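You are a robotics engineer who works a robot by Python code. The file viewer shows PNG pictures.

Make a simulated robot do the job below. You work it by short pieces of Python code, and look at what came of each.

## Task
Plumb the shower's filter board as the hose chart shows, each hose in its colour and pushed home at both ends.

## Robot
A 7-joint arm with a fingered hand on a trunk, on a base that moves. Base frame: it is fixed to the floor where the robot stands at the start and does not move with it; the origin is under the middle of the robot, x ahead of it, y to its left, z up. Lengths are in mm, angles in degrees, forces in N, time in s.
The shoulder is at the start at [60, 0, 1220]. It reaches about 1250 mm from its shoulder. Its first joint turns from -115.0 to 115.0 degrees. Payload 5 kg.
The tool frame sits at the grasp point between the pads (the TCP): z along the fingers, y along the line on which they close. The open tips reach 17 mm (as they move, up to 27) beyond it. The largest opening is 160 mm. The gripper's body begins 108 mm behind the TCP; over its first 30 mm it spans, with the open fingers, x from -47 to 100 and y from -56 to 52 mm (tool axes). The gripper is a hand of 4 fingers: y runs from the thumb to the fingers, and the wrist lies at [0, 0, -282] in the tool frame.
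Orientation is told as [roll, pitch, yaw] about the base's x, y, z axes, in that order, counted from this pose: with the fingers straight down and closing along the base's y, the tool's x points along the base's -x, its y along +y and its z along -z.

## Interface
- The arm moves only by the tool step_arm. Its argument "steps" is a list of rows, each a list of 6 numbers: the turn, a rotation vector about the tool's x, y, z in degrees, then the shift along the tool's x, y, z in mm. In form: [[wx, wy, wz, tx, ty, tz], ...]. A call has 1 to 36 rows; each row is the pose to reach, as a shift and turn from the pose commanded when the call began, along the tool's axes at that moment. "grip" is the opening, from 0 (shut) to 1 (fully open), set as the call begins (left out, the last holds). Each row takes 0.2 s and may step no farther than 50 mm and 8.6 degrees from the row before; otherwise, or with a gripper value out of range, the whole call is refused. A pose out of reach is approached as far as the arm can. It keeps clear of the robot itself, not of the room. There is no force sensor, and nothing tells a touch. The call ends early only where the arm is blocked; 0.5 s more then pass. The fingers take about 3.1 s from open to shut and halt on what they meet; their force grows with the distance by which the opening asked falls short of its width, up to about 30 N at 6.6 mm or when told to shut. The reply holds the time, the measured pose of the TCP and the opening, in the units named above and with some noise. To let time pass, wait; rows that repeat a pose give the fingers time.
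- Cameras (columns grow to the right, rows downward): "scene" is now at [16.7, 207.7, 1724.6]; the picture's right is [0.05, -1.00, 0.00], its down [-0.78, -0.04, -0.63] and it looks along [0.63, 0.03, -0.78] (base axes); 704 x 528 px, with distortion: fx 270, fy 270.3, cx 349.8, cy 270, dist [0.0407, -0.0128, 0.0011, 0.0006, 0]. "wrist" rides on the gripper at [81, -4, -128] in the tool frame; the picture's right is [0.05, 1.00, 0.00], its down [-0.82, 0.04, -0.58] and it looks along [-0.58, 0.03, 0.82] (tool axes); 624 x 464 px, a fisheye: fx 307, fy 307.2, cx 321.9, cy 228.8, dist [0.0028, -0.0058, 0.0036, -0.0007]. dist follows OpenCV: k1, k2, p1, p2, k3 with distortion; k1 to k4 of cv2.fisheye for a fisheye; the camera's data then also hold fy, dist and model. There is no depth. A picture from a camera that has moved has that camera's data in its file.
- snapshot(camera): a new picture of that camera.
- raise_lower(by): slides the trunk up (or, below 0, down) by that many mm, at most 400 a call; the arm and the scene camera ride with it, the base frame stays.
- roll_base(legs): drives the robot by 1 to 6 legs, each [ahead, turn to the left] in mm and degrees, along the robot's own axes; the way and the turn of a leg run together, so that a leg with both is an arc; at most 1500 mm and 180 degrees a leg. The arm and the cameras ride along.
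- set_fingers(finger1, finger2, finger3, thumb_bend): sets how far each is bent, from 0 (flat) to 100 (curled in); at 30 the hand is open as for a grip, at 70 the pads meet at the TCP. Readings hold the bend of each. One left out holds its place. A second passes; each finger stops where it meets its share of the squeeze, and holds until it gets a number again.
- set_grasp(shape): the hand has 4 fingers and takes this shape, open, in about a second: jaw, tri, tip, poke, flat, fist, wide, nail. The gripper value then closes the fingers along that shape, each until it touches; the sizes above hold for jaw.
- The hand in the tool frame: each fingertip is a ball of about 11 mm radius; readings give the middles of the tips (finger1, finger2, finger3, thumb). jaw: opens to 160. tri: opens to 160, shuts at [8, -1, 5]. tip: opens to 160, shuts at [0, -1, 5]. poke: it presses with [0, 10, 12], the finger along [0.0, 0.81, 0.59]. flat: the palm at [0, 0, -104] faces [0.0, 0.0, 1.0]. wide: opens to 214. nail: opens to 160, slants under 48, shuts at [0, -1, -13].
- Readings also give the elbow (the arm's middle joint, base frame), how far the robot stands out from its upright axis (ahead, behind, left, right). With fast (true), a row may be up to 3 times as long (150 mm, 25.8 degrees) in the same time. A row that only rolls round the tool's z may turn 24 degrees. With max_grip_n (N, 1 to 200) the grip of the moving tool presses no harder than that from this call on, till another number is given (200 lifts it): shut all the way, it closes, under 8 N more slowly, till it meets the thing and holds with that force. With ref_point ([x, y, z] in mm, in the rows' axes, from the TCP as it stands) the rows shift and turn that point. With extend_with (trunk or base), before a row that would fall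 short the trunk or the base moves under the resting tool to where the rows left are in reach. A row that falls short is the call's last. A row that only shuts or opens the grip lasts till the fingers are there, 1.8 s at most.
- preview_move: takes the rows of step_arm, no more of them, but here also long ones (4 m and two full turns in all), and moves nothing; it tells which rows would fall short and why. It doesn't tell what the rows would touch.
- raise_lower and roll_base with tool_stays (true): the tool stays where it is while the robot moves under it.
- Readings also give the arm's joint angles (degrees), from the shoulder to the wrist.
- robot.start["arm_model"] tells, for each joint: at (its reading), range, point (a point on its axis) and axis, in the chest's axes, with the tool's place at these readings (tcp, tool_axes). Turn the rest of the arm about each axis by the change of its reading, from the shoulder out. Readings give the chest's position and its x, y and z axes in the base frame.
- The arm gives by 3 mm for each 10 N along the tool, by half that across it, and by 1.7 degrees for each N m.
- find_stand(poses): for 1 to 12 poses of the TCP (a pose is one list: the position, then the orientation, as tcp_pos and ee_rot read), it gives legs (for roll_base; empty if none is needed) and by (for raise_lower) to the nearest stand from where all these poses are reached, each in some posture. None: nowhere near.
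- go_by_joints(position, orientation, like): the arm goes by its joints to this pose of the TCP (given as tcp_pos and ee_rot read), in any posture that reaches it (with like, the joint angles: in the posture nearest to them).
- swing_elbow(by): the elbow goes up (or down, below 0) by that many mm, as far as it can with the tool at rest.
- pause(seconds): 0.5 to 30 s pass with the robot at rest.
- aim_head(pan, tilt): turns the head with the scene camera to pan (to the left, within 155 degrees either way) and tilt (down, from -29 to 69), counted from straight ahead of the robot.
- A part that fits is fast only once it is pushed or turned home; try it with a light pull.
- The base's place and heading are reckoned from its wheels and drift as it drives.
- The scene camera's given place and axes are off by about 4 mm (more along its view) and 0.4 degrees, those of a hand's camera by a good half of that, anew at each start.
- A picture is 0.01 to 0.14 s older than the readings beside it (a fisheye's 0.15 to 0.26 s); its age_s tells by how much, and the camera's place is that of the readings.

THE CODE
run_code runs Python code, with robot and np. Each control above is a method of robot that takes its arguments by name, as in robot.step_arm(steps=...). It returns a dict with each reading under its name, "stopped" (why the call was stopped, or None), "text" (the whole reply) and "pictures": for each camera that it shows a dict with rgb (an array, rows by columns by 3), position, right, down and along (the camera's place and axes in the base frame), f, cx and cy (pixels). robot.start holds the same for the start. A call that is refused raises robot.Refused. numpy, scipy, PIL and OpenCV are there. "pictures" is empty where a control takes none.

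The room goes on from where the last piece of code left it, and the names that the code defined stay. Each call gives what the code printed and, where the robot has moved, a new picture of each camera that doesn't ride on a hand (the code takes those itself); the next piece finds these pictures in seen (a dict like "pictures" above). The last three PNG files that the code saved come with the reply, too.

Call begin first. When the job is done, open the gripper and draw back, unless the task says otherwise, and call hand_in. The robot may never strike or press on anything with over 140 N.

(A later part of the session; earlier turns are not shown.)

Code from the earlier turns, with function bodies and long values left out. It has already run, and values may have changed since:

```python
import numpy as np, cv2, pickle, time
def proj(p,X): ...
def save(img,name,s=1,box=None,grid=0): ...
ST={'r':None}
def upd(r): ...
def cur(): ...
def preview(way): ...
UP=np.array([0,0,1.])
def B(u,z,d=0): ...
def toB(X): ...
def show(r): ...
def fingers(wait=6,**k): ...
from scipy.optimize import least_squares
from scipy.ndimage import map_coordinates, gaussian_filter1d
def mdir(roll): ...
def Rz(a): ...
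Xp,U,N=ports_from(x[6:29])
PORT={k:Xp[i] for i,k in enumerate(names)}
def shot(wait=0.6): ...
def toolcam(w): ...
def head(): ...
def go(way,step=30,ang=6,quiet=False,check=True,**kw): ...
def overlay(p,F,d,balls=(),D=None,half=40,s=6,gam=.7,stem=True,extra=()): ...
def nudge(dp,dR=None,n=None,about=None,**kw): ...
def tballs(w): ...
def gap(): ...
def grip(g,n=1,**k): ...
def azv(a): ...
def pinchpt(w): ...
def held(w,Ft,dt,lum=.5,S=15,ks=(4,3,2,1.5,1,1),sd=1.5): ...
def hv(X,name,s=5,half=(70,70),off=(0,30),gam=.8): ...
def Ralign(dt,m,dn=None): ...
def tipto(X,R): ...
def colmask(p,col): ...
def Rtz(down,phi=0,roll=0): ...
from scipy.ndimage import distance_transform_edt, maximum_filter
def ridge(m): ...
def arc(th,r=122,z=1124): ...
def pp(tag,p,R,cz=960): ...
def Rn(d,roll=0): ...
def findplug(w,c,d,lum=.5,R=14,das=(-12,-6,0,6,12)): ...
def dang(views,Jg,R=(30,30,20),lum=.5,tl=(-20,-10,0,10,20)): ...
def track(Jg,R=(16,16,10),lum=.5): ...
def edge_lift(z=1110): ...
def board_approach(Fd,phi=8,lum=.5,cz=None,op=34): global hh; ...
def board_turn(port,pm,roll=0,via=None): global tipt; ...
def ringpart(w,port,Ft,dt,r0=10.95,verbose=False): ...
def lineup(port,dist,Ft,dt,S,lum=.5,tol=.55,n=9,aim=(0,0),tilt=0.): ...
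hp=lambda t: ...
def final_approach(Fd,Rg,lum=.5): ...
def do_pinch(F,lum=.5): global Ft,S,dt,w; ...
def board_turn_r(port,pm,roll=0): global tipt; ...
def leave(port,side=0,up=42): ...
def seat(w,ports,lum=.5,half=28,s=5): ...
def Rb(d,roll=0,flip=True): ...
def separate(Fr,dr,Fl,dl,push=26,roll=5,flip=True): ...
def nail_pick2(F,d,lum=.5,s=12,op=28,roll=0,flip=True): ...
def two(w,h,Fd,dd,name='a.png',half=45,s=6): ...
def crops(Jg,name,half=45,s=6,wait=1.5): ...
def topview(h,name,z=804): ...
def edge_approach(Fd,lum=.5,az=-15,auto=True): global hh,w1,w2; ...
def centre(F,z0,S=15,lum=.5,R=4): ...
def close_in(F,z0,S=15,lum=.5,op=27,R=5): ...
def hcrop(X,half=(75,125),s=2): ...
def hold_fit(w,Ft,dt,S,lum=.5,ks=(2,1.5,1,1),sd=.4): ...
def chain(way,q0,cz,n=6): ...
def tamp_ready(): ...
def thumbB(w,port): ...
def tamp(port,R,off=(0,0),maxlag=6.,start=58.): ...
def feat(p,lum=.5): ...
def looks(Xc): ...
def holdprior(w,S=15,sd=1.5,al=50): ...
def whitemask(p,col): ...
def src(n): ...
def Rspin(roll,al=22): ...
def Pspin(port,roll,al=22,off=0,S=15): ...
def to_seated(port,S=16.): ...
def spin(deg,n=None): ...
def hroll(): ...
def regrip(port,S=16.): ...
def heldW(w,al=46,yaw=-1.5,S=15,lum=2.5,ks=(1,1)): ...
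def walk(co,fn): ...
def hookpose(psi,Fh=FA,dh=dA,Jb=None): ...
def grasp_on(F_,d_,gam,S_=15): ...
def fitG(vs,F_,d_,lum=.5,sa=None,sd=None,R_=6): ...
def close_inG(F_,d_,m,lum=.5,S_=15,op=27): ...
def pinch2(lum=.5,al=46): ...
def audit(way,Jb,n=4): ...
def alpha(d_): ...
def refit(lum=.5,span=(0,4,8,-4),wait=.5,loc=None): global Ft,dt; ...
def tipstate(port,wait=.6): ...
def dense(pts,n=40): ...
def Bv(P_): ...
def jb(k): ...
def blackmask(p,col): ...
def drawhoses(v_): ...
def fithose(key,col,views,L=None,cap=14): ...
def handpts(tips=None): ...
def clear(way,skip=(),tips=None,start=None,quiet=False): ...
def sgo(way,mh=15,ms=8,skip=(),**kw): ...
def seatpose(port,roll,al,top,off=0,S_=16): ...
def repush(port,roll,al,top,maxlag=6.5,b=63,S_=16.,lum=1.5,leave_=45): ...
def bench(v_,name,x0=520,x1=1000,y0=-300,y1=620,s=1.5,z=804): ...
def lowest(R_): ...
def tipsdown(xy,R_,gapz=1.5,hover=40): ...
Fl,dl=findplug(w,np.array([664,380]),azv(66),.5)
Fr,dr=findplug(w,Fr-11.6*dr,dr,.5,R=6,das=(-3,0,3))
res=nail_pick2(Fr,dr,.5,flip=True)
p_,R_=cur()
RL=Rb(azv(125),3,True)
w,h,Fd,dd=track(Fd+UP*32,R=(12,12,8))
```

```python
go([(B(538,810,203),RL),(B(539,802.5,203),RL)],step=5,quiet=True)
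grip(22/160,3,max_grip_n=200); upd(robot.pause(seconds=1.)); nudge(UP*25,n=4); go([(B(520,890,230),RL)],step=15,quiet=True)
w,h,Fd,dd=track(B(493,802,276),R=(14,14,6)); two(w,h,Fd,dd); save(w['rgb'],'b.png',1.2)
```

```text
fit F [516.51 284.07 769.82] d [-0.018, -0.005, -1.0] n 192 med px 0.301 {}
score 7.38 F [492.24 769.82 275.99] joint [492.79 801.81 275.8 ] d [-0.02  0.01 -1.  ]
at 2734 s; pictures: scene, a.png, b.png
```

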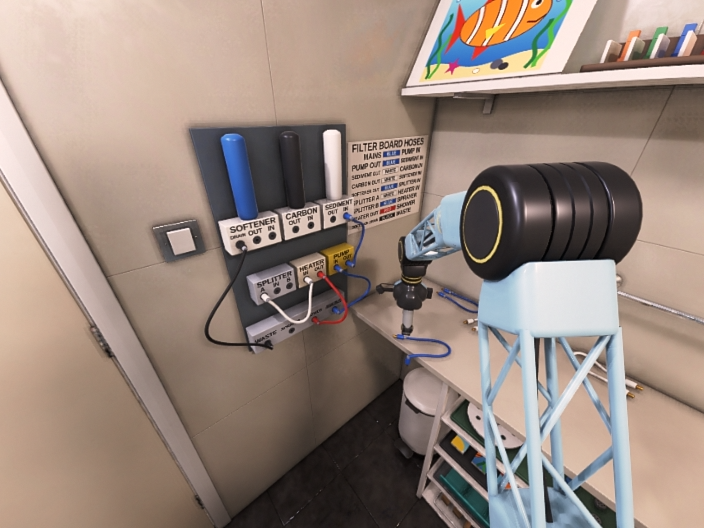

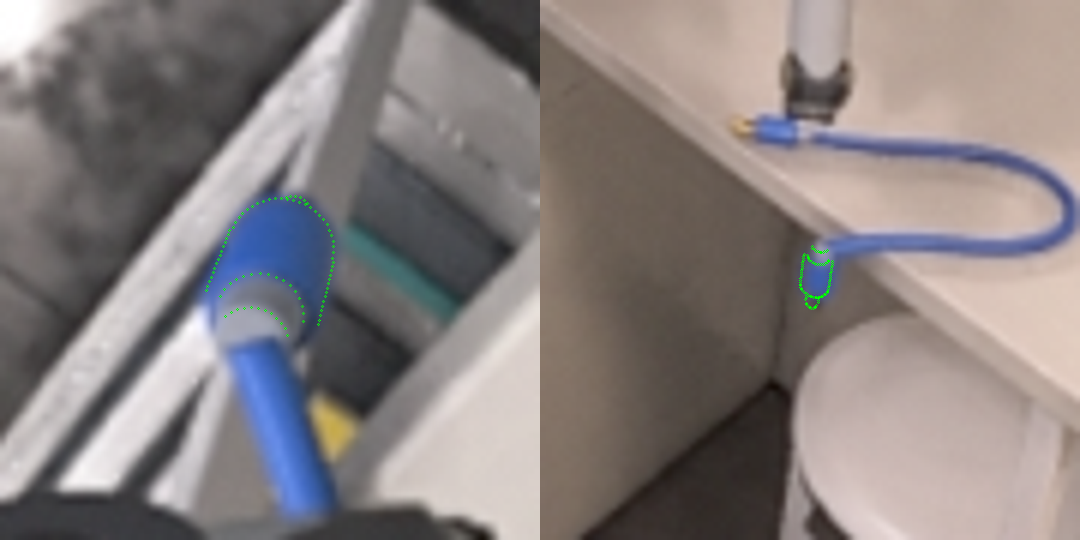

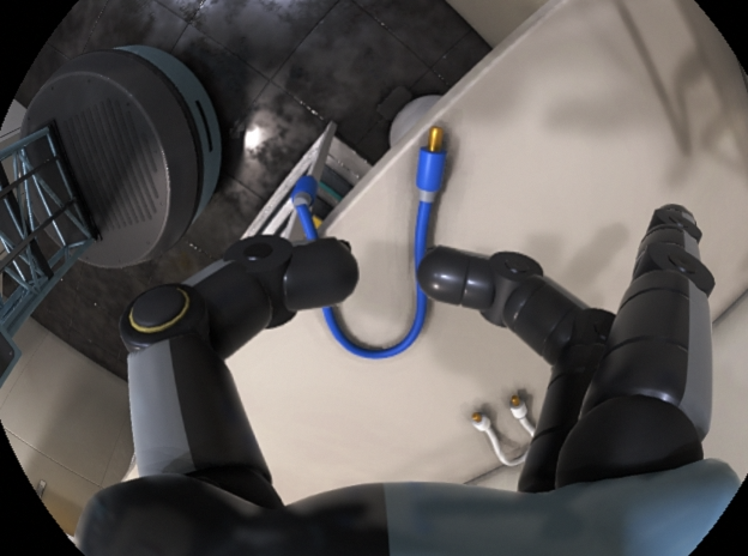

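```python
F=edge_approach(Fd,.5,az=-3); print(toB(F))
```

```text
t 2743.6 pos [495.2 286.  960.5] rot [ 0.  0. 60.] open 36.8 q [  4.3  15.5   8.9 104.2  -2.8  60.5 -98.9] elbow [ 229.8  -41.7 1428.6] chestz 960.0 stop None
t 2746.8 pos [505.  284.7 899.4] rot [  0.4  45.5 177.3] open 36.3 q [  -1.8   16.8   21.1  125.3  -74.3   50.5 -143.7] elbow [ 212.6  -18.9 1426.4] chestz 959.7 stop None
t 2750.3 pos [476.9 284.3 786.8] rot [  0.   45.8 177. ] open 36.3 q [  -7.2   27.9   18.8  129.5  -87.2   51.2 -123.2] elbow [ 254.7   63.4 1383.3] chestz 959.7 stop None
fit F [518.35 283.24 770.58] d [0.001, 0.002, -1.0] n 176 med px 0.36 {}
score 7.21 F [494.14 770.58 276.67]
[494.14 770.58 276.67]
at 2751 s; pictures: scene, a.png, b.png
```

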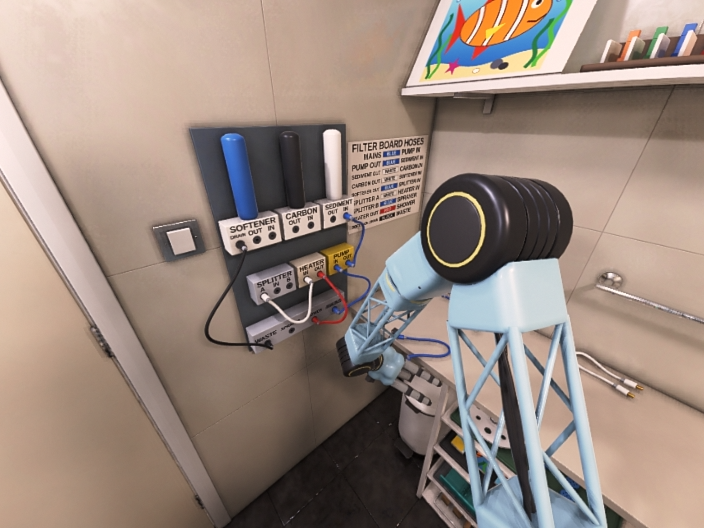

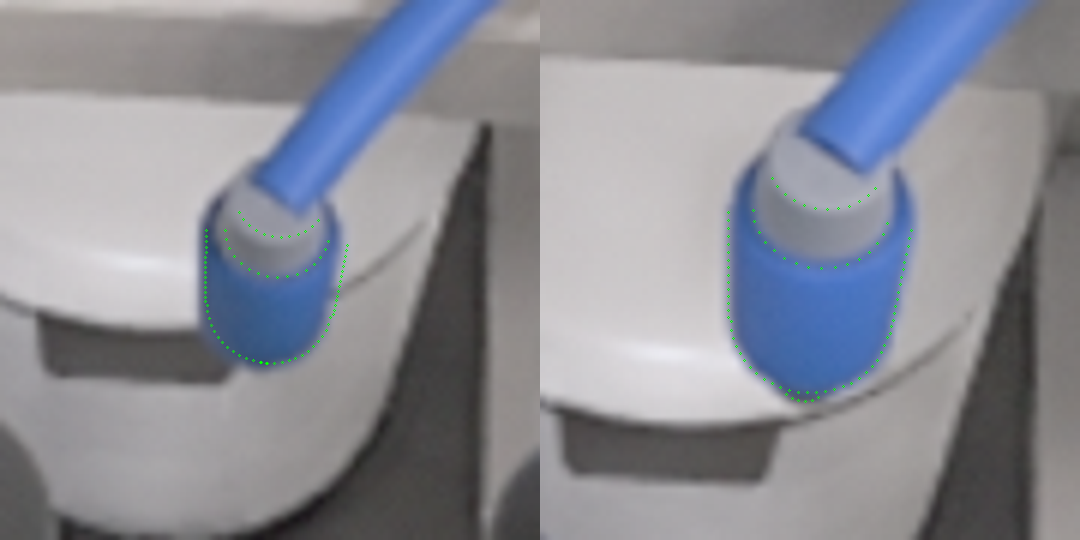

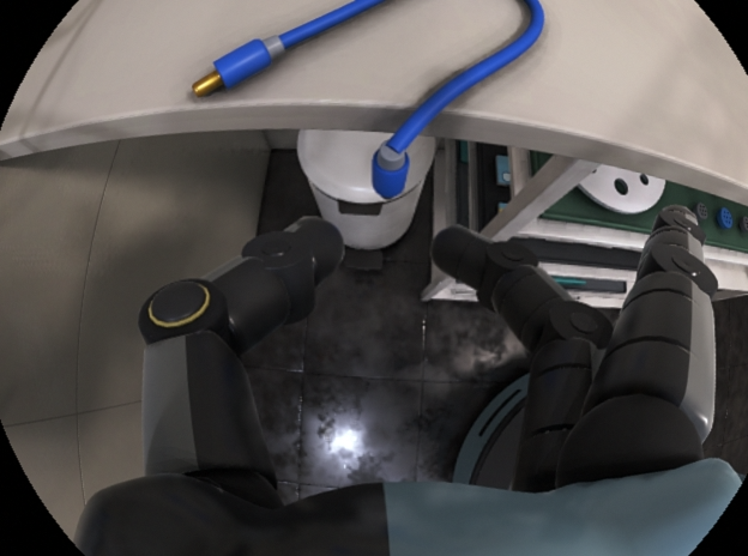

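```python
w,F,d=close_in(F,F[2]-.3,lum=.5); S=float(pinchpt(w)[2]-F[2]); print('S',S)
w,Ft,dt=pinch2(.5); im=overlay(toolcam(w),Ft,dt,tballs(w),half=40,s=6)
nudge(-U*8); edge_lift(1100)
w=shot(1.5); Ft,dt=held(w,Ft,dt,.5,S,ks=(1.5,1,1),sd=.8)
save(np.hstack([im,overlay(toolcam(w),Ft,dt,tballs(w),half=40,s=6)]),'b.png'); hv(B(524,980,247),'a.png',s=6,half=(60,60),off=(0,0)); print(toB(cur()[0]))
```

```text
fit F [517.4  283.26 770.16] d [-0.008, 0.005, -1.0] n 84 med px 0.097 {}
fit F [517.36 283.72 771.44] d [-0.005, 0.007, -1.0] n 84 med px 0.109 {}
  err [ 0.32 -0.29  0.06]
S 14.937112886980003
tip 10.8 [25.0, 68.0, 19.0, 67.0] [[30.6, 96.6, 4.5], [0.1, 15.2, 5.7], [-30.3, 101.9, 2.3], [-0.2, -16.0, 2.8]]
fit F [-10.39  -0.04  14.98] d [-0.71, -0.047, 0.703] n 46 med px 0.069 {}
   alpha 45.3 yaw -2.7 s -14.9 off [ 0.19 -0.24  0.17] gap 31.3 tip [-20.33  -0.7   24.82]
fingers 131.7 [0.0, 68.0, 100.0, 67.0] [[29.8, 126.2, -16.1], [0.1, 15.2, 5.7], [-29.6, -24.9, -52.5], [-0.2, -16.0, 2.8]]
t 2782.0 pos [ 545.1  304.6 1100.7] rot [ -0.4 -45.8  -2.8] open 131.8 q [ -7.7   6.4  10.6 108.5 -53.3  57.1   3.6] elbow [ 150.3  -76.4 1450.5] chestz 959.8 stop None
fingers 131.8 [0.0, 68.0, 100.0, 67.0] [[29.8, 126.2, -16.1], [0.1, 15.2, 5.7], [-29.6, -24.9, -52.5], [-0.2, -16.0, 2.8]]
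fit F [-10.3   -0.16  15.15] d [-0.709, -0.054, 0.703] n 46 med px 0.094 {}
   alpha 45.2 yaw -3.1 s -14.9 off [ 0.31 -0.26  0.29] gap 31.3 tip [-20.22  -0.91  24.99]
[ 519.24 1102.4   255.05]
at 2784 s; pictures: scene, b.png, a.png
```

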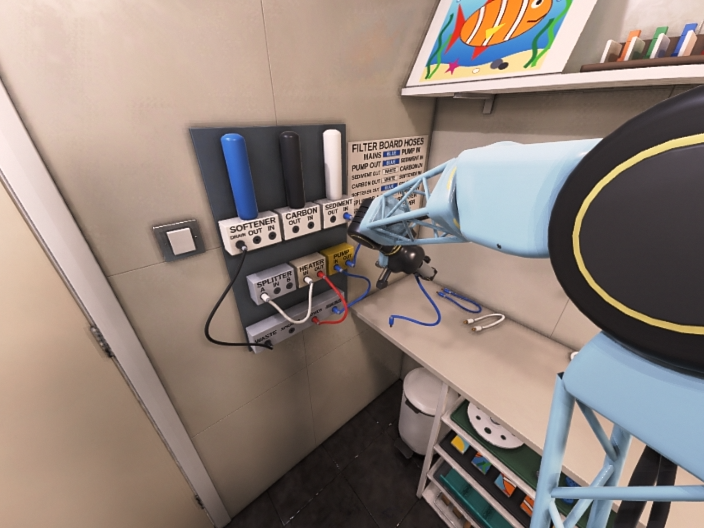

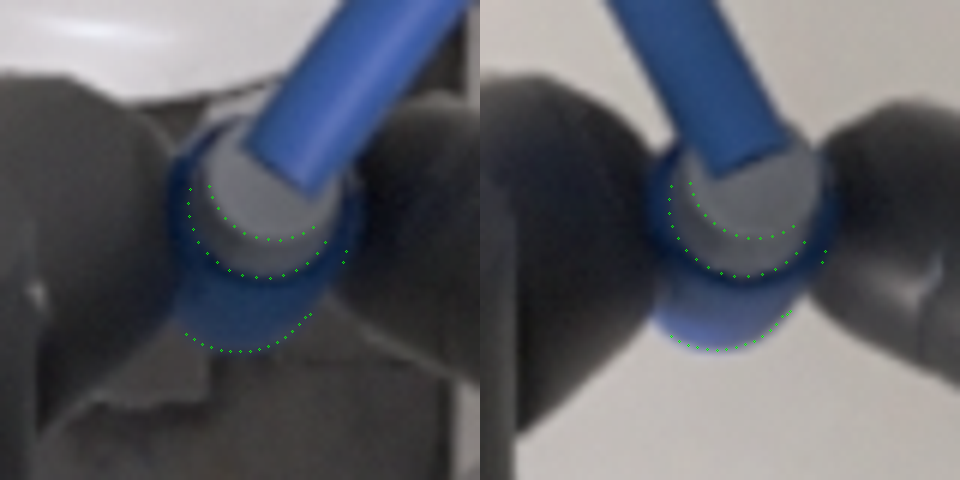

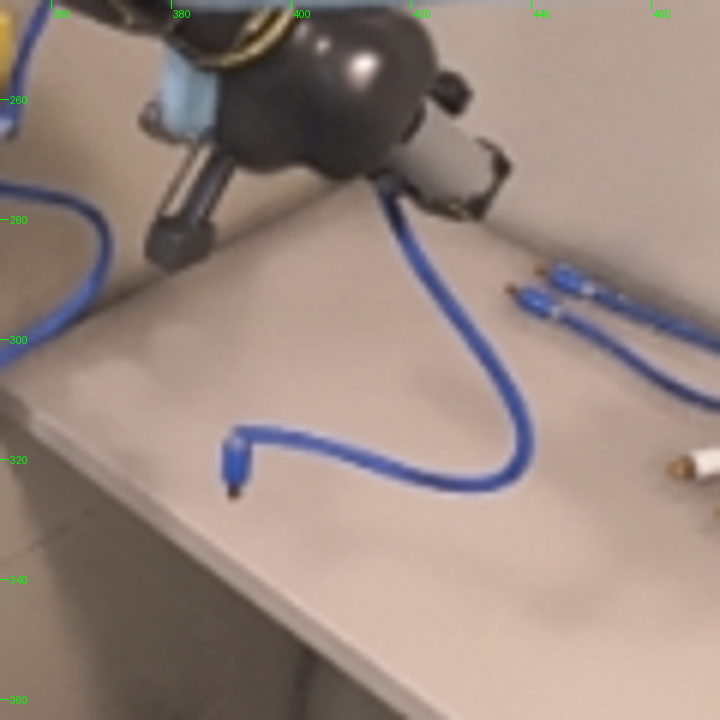

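```python
Ri=Ralign(dt,mdir(0)); tipt=Ft+14*dt
way=[(B(480,1220,225),Rtz(55,-40)),(B(380,1290,190),Rtz(48,0)),(B(250,1290,150),Ri),(B(190,1240,130),Ri)]
print(clear(way)); print(preview(way)[:200])
hs=[]
for wp in way:
    go([wp],step=12,ang=4,quiet=True); upd(robot.pause(seconds=1)); hs.append(hcrop(cur()[0]-UP*100,(70,75),3))
w=shot(1); save(np.hstack(hs),'b.png'); save(w['rgb'],'a.png',1.2)
```

```text
leg 0 (95, 'f1', 'blueS', [473.0, 1101.0, 130.0]) (118, 'f1', 'mid', [473.0, 1101.0, 130.0])
  leg 1 (158, 'f2', 'blueS', [437.0, 1237.0, 204.0]) (161, 'f1', 'top', [351.0, 1222.0, 173.0])
  leg 2 (150, 'f1', 'black', [126.0, 1274.0, 189.0]) (135, 'thumb', 'top', [266.0, 1289.0, 147.0])
  leg 3 (93, 'f2', 'black', [175.0, 1235.0, 127.0]) (114, 'thumb', 'top', [206.0, 1239.0, 127.0])
[93, 114]
every row is in reach
fingertips at the last pose, as now bent (base frame): [[100.0, 422.0, 1222.0], [211.0, 457.0, 1234.0], [247.0, 436.0, 1299.0], [242.0, 454.0, 1238.0]]
at 2800 s; pictures: scene, b.png, a.png
```

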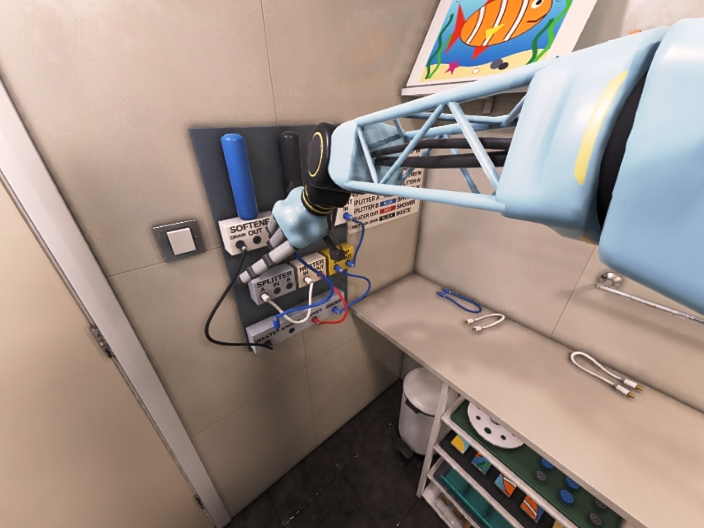

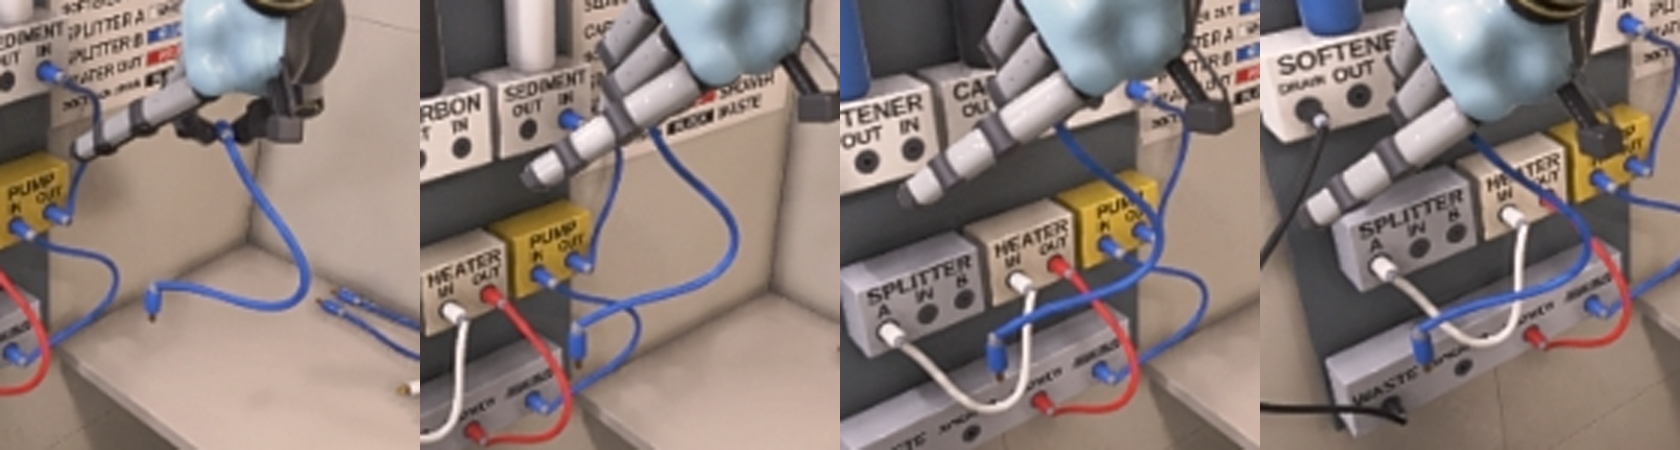

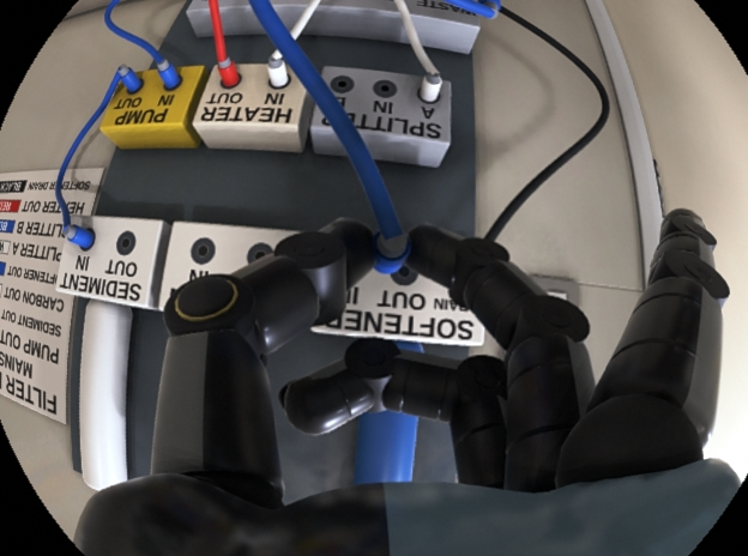

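```python
hs=[]; Xc=cur()[0]-UP*110
for i in range(2): upd(robot.pause(seconds=1.5)); hs.append(hcrop(Xc,(70,65),3))
for da in (-25,-20,45,25,20,-45):
    spin(da); upd(robot.pause(seconds=1.5)); hs.append(hcrop(Xc,(70,65),3)); print(hroll(),ST['r']['joint angles'])
save(np.vstack([np.hstack(hs[i:i+4]) for i in (0,4)]),'b.png')
```

```text
24.614742066849796 [-13.2, -5.5, 5.5, 105.8, 45.1, 49.5, -126.3]
44.58205236527831 [-11.6, -2.2, 1.1, 107.5, 63.4, 59.3, -129.9]
-0.06984463749818602 [-13.1, -8.6, 14.6, 106.0, 16.2, 39.5, -114.7]
-25.40842708817934 [-6.2, -10.6, 29.9, 109.1, -20.0, 34.4, -94.8]
-45.06539091962737 [-0.3, -11.1, 42.1, 113.3, -50.9, 35.9, -76.6]
-0.789587126190371 [-16.1, -8.6, 12.1, 106.4, 14.8, 38.8, -113.5]
at 2824 s; pictures: scene, b.png
```

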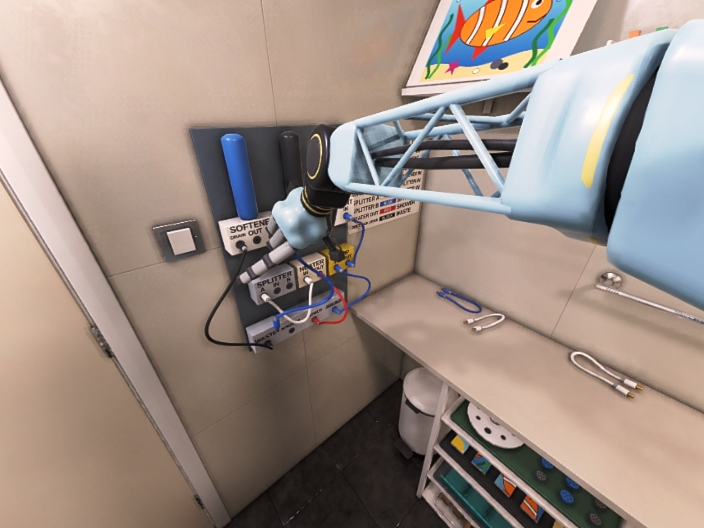

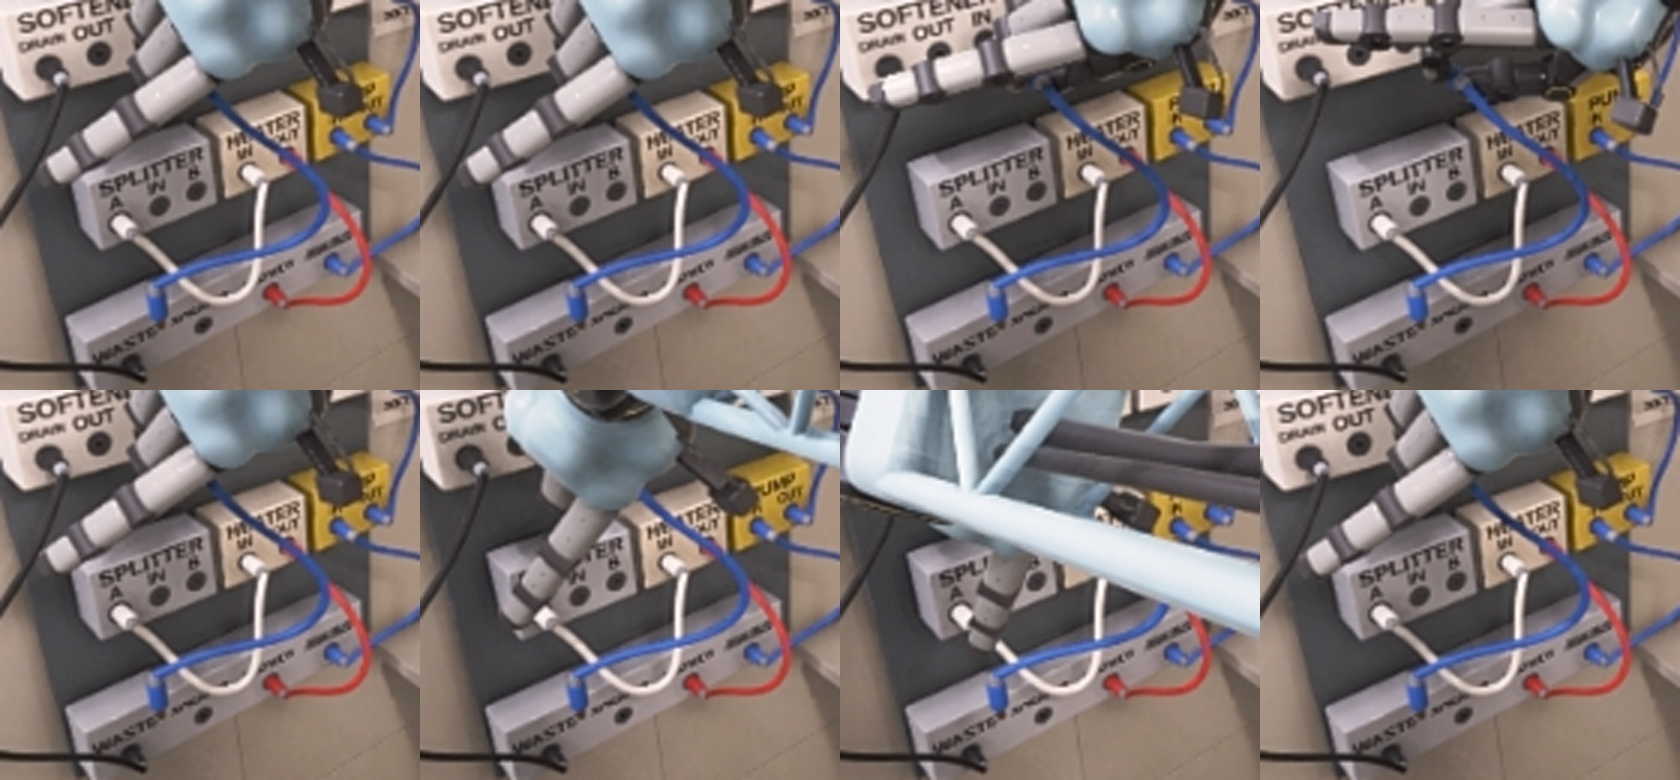

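```python
Ri=Ralign(dt,mdir(0)); Ry_=Rz(12)@Ri
way=[(B(180,1360,110),Ri),(B(130,1360,85),Ry_),(B(60,1360,80),Ry_),(B(25,1360,105),Ry_),(B(20,1360,145),Ry_)]
print(clear(way)); print(preview(way)[:200])
hs=[]
for wp in way:
    go([wp],step=14,ang=4,quiet=True); hs.append(hcrop(cur()[0]-UP*100,(70,75),2.4))
w=shot(1); save(np.hstack(hs),'b.png'); save(w['rgb'],'a.png',1.2)
```

```text
leg 0 (92, 'f2', 'black', [174.0, 1244.0, 124.0]) (107, 'f2', 'top', [170.0, 1300.0, 116.0])
  leg 1 (128, 'f2', 'plug DRAIN', [115.0, 1355.0, 85.0]) (104, 'thumb', 'top', [145.0, 1359.0, 79.0])
  leg 2 (127, 'thumb', 'plug DRAIN', [128.0, 1359.0, 78.0]) (102, 'thumb', 'top', [84.0, 1359.0, 75.0])
  leg 3 (138, 'thumb', 'plug DRAIN', [68.0, 1359.0, 79.0]) (107, 'thumb', 'top', [68.0, 1359.0, 79.0])
  leg 4 (161, 'thumb', 'plug DRAIN', [39.0, 1359.0, 107.0]) (135, 'thumb', 'top', [39.0, 1359.0, 107.0])
[92, 102]
every row is in reach
fingertips at the last pose, as now bent (base frame): [[-61.0, 397.0, 1345.0], [41.0, 454.0, 1356.0], [81.0, 440.0, 1421.0], [72.0, 457.0, 1360.0]]
at 2834 s; pictures: scene, b.png, a.png
```

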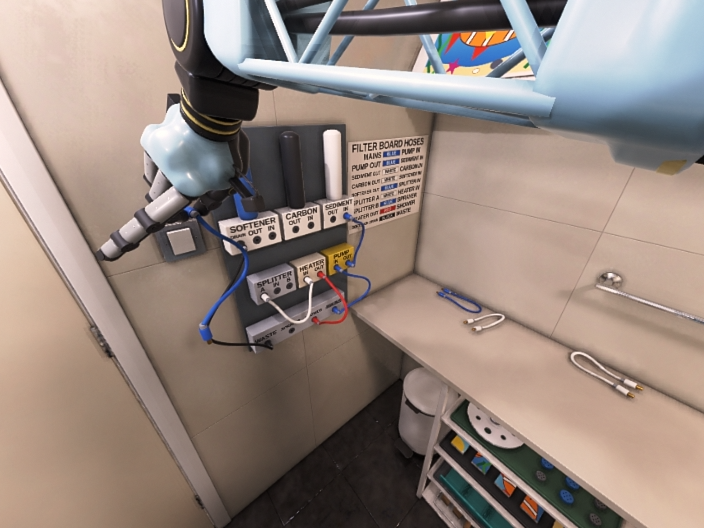

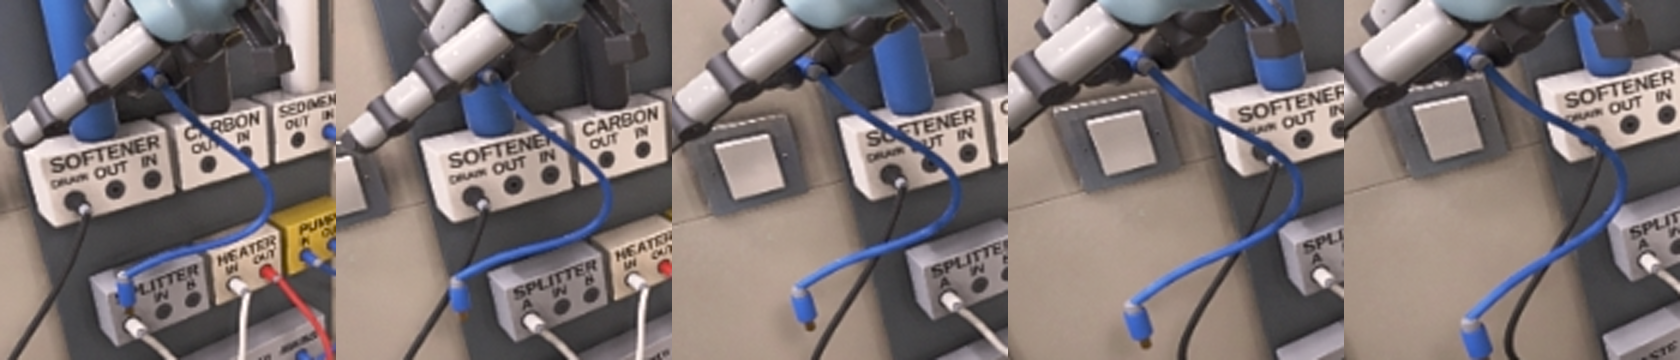

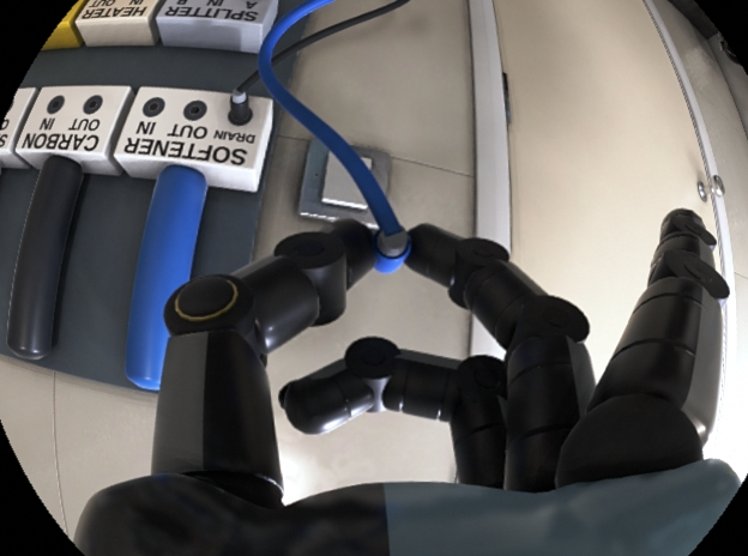

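```python
HK=np.array([(0,0),(45,-48),(85,-110),(45,-165),(-15,-185),(-70,-195)],float)
def hookpts(Jw,az,Hk=None,n=26):
    Q=dense(np.c_[HK if Hk is None else Hk,np.zeros(6)],n); e_=np.cos(np.radians(az))*U+np.sin(np.radians(az))*N
    return Jw+Q[:,:1]*e_+Q[:,1:2]*UP
def hookaz(Jw,views,col='blue',shape=False):
    global HK
    mk={'white':whitemask}.get(col,colmask)
    DT=[np.minimum(distance_transform_edt(~mk(v_,col)),8) for v_ in views]
    def res(az,Hk=None):
        X=hookpts(Jw,az,Hk); return np.concatenate([map_coordinates(D_,proj(v_,X).T[::-1],order=1,cval=8) for v_,D_ in zip(views,DT)])
    az=min(np.arange(-180,180,3.),key=lambda a:res(a).sum())
    if shape:
        H0=HK.copy(); f=lambda x:np.r_[res(x[0],np.r_[H0[:1],x[1:].reshape(5,2)]),(x[1:]-H0[1:].ravel())/15]
        x=least_squares(f,np.r_[az,H0[1:].ravel()],loss='cauchy',f_scale=2,x_scale=3).x; az=x[0]; HK=np.r_[H0[:1],x[1:].reshape(5,2)]
    return az,float(res(az).mean())
def heldjoint(): p_,R_=cur(); return p_+R_@(Ft-32*dt)
w=shot(); h=head(); az,c_=hookaz(heldjoint(),[w,h],shape=True); print(az,c_,HK.round(0).tolist())
def caster(az,pts,L=145):
    out=[]; a=np.radians(az); P_=np.array(pts,float)*[1,-1]
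    for p0_,p1_ in zip(P_[:-1],P_[1:]):
        n_=int(np.linalg.norm(p1_-p0_)/2)+1; v_=(p1_-p0_)/n_
        for i in range(n_): a+=(v_[0]*np.sin(a)-v_[1]*np.cos(a))/L
        out.append(round(np.degrees(a)))
    return out
print(caster(-30,[(190,130),(180,110),(130,85),(60,80),(25,105),(20,145)]))
loop=[(60,145),(60,60),(-80,60),(-80,145)]
print(caster(az,[(20,145)]+loop+[(140,145),(167,75),(167,32)]))
print(caster(az,[(20,145)]+loop*2+[(140,145),(167,75),(167,32)]))
im=h['rgb'].copy()
for uv in proj(h,hookpts(heldjoint(),az)): cv2.circle(im,(int(round(uv[0])),int(round(uv[1]))),1,(0,255,0),-1)
save(im,'a.png',4,(140,170,300,360))
```

```text
46.55193883840089 1.5826770198606894 [[0.0, 0.0], [36.0, -55.0], [83.0, -111.0], [43.0, -163.0], [-18.0, -168.0], [-69.0, -185.0]]
[-35, -32, -21, -8, 7]
[59, 37, 15, 43, 122, 149, 165]
[59, 37, 15, 43, 92, 94, 45, 64, 141, 171, 188]
at 2836 s; pictures: scene, a.png
```

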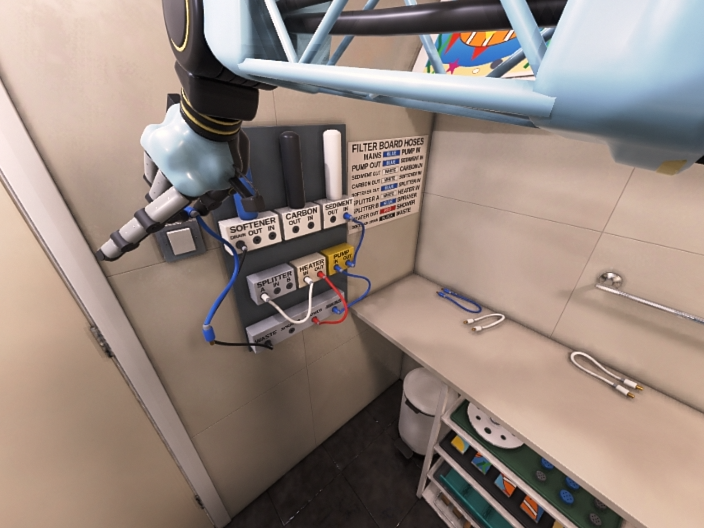

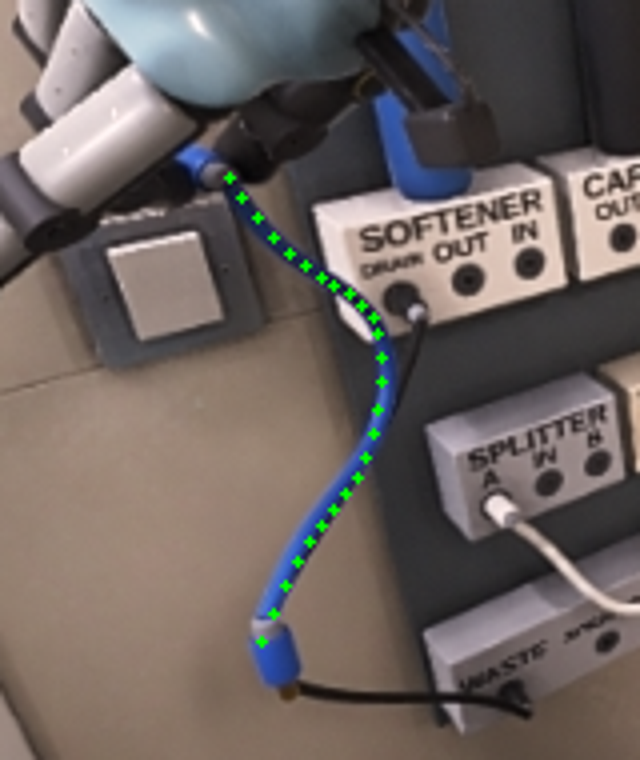

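```python
for L_ in (50,60,75,90): print(L_,caster(-20,[(190,130),(180,110),(130,85),(60,80),(25,105),(20,145)],L_),caster(az,[(20,145),(100,150),(167,150),(167,110),(167,75),(167,32)],L_))
for u_ in (100,167):
    go([(B(u_,1360,150),Ri)],step=14,quiet=True); w=shot(); h=head(); az,c_=hookaz(heldjoint(),[w,h]); print(u_,az,c_)
```

```text
50 [-35, -29, -10, 16, 50] [130, 166, 211, 239, 257]
60 [-33, -29, -12, 12, 43] [118, 158, 195, 224, 247]
75 [-31, -28, -14, 7, 34] [104, 145, 173, 199, 226]
90 [-29, -28, -15, 3, 27] [94, 132, 152, 173, 200]
100 63.0 1.9708740880682436
167 105.0 1.6725467678725356
at 2842 s; pictures: scene
```

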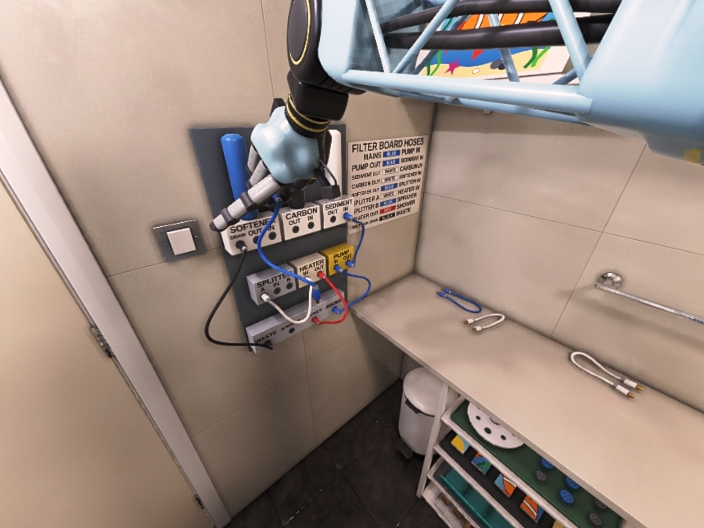

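```python
for pts in ([(167,150),(230,150),(230,100),(167,75),(167,32)],[(167,150),(167,100),(130,90),(130,140),(200,140),(200,100),(167,75),(167,32)],[(167,150),(260,150),(260,95),(150,85),(150,100),(167,100),(167,32)],[(167,150),(240,150),(240,95),(140,90),(140,140),(200,140),(200,95),(167,75),(167,32)]):
    print(caster(105,pts,135),caster(105,pts,105))
```

```text
[129, 144, 135, 149] [134, 157, 155, 177]
[112, 98, 95, 123, 133, 130, 143] [114, 96, 94, 129, 144, 145, 166]
[138, 157, 137, 132, 137, 162] [145, 173, 168, 161, 163, 200]
[132, 150, 123, 113, 134, 149, 149, 166] [138, 164, 144, 125, 147, 170, 179, 202]
at 2842 s; pictures: none, as the robot has not moved
```

```python
Ri=Ralign(dt,mdir(20)); tipt=Ft+14*dt; pe=tipto(PORT['SOFT_OUT']-N*40,Ri); print(toB(pe))
print(clear([(tipto(PORT['SOFT_OUT']+N*14,Ri),Ri)],start=(pe,Ri)))
for wp in [(B(232,1340,152),Ri),(B(232,1235,152),Ri),(B(232,1230,100),Ri),(pe,Ri)]:
    sgo([wp],step=14,ang=4); w=shot(); h=head(); az,c_=hookaz(heldjoint(),[w,h]); print(toB(wp[0]).round(0),az,round(c_,1))
Ft,dt=held(w,Ft,dt,.5,S,ks=(1.5,1,1),sd=.8)
save(w['rgb'],'a.png',1.3); hv(B(180,1130,60),'b.png',s=5,half=(70,70),off=(0,0))
```

```text
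[ 168.14 1222.93   71.96]
  leg 0 (4, 'f2', 'plug DRAIN', [137.0, 1240.0, 27.0]) (2, 'thumb', 'top', [183.0, 1216.0, 15.0])
[4, 2]
[ 232. 1340.  152.] 174.0 2.4
[ 232. 1235.  152.] -165.0 2.4
[ 232. 1230.  100.] -108.0 2.4
[ 168. 1223.   72.] -156.0 2.7
fit F [-10.29  -0.62  15.  ] d [-0.716, -0.081, 0.693] n 47 med px 0.124 {}
   alpha 45.9 yaw -4.6 s -14.8 off [ 0.37 -0.33  0.34] gap 31.3 tip [-20.32  -1.75  24.71]
at 2854 s; pictures: scene, a.png, b.png
```

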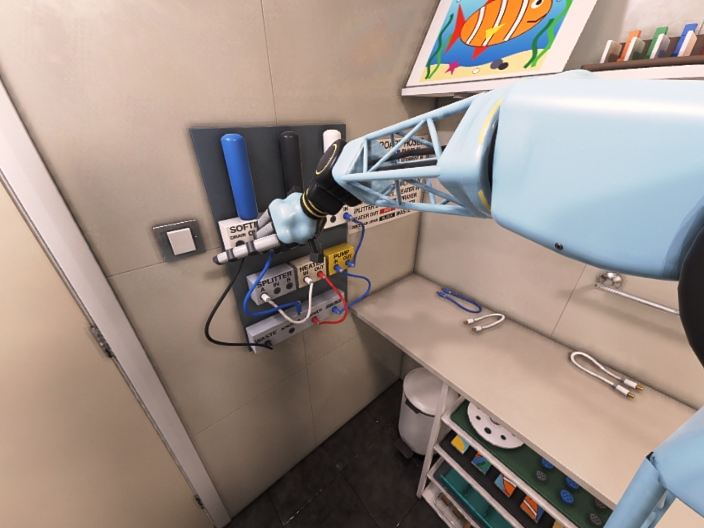

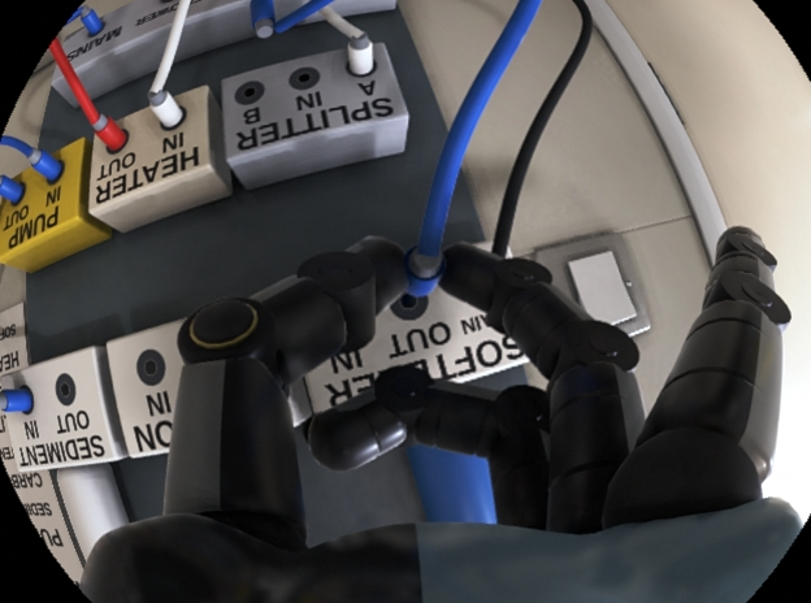

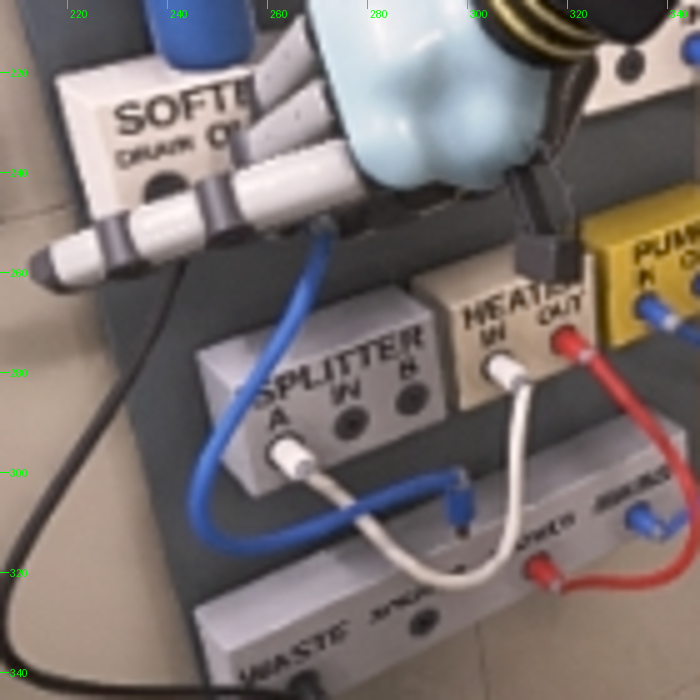

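```python
def azs(tag=''):
    w_=shot(); h_=head(); a1=hookaz(heldjoint(),[w_,h_]); a2=hookaz(heldjoint(),[w_]); a3=hookaz(heldjoint(),[h_]); print(tag,toB(cur()[0]).round(0),'both %.0f (%.1f) wrist %.0f head %.0f'%(a1[0]%360,a1[1],a2[0]%360,a3[0]%360)); return w_,h_
azs(); upd(robot.pause(seconds=3)); w,h=azs()
az,c_=hookaz(heldjoint(),[w,h],shape=True); print(az,c_,HK.round(0).tolist())
z_=toB(pe)[1]
for u_,d_ in ((240,85),(240,150),(168,150),(168,100)):
    sgo([(B(u_,z_+15,d_),Ri)],step=14); w,h=azs()
hv(B(180,1130,60),'b.png',s=5,half=(70,70),off=(0,0))
```

```text
[ 168. 1222.   74.] both 117 (1.5) wrist 117 head 117
 [ 168. 1222.   74.] both 117 (1.5) wrist 117 head 117
115.60122066788134 1.3954212888150743 [[0.0, 0.0], [37.0, -54.0], [84.0, -112.0], [44.0, -164.0], [-18.0, -165.0], [-65.0, -188.0]]
 [ 242. 1239.   83.] both 120 (1.6) wrist 120 head 126
 [ 240. 1238.  149.] both 132 (1.6) wrist 132 head 132
 [ 167. 1237.  152.] both 105 (1.7) wrist 105 head 102
 [ 168. 1239.   99.] both 51 (1.5) wrist 51 head 51
at 2872 s; pictures: scene, b.png
```

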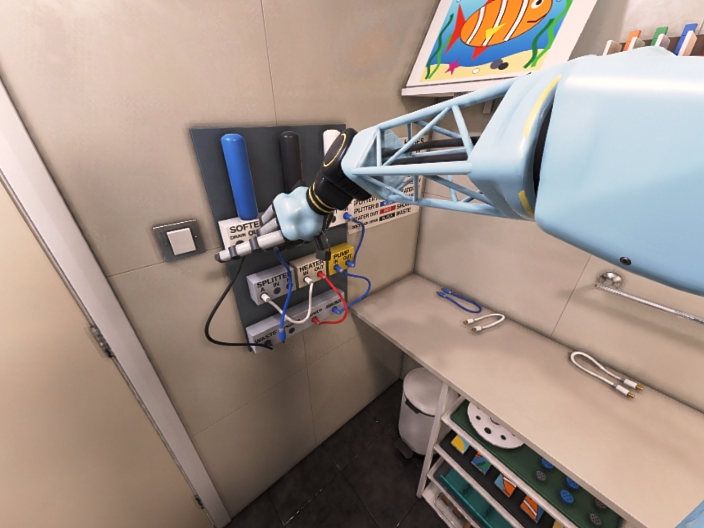

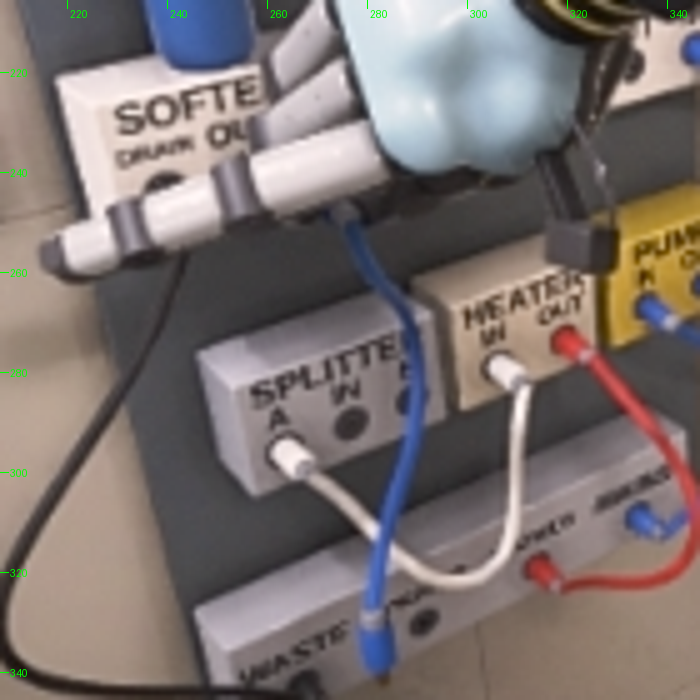

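```python
azs(); upd(robot.pause(seconds=2)); azs()
for k in range(3): fingers(finger1=66)
show(ST['r']); w,h=azs(); save(w['rgb'],'a.png',1.3)
```

```text
[ 168. 1239.   99.] both 51 (1.5) wrist 48 head 51
 [ 168. 1239.   99.] both 51 (1.5) wrist 48 head 51
fingers 32.1 [66.0, 68.0, 100.0, 67.0] [[30.3, 19.4, 6.9], [0.1, 15.2, 5.7], [-29.6, -24.9, -52.5], [-0.2, -16.0, 2.8]]
 [ 168. 1239.   99.] both 51 (1.5) wrist 48 head 51
at 2882 s; pictures: scene, a.png
```

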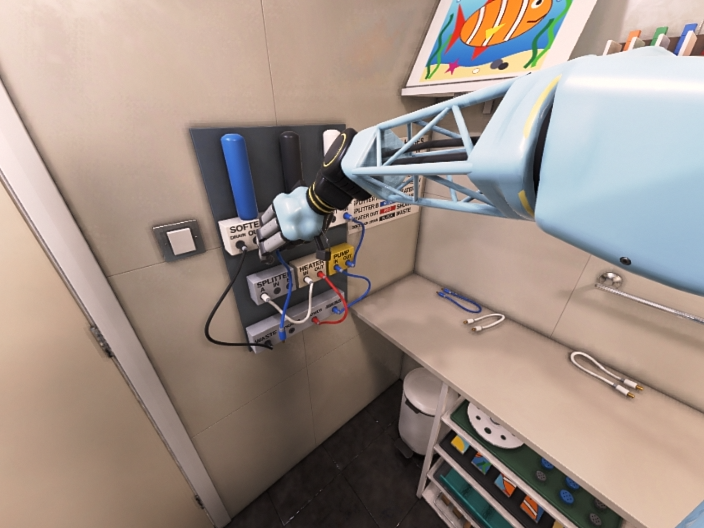

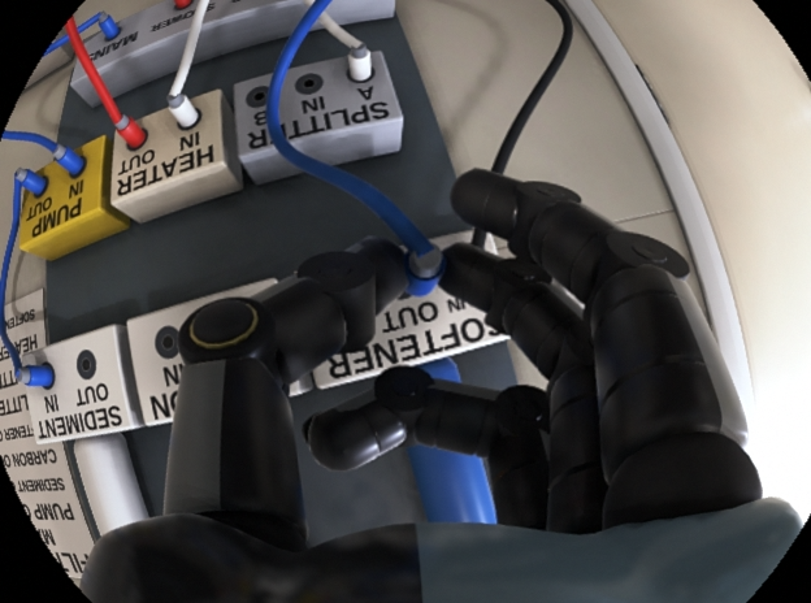

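```python
for u_,d_ in ((168,150),(245,150),(245,105)):
    sgo([(B(u_,z_+15,d_),Ri)],step=14); azs(); upd(robot.pause(seconds=2.5)); w,h=azs('   ')
hv(B(180,1130,60),'b.png',s=5,half=(70,70),off=(0,0)); save(w['rgb'],'a.png',1.3)
```

```text
[ 167. 1238.  150.] both 39 (2.1) wrist 39 head 39
    [ 167. 1238.  150.] both 39 (1.9) wrist 39 head 39
 [ 247. 1238.  151.] both 39 (3.2) wrist 39 head 237
    [ 247. 1238.  151.] both 54 (3.3) wrist 51 head 237
 [ 244. 1238.  104.] both 66 (1.8) wrist 63 head 240
    [ 244. 1238.  104.] both 66 (2.0) wrist 63 head 240
at 2900 s; pictures: scene, b.png, a.png
```

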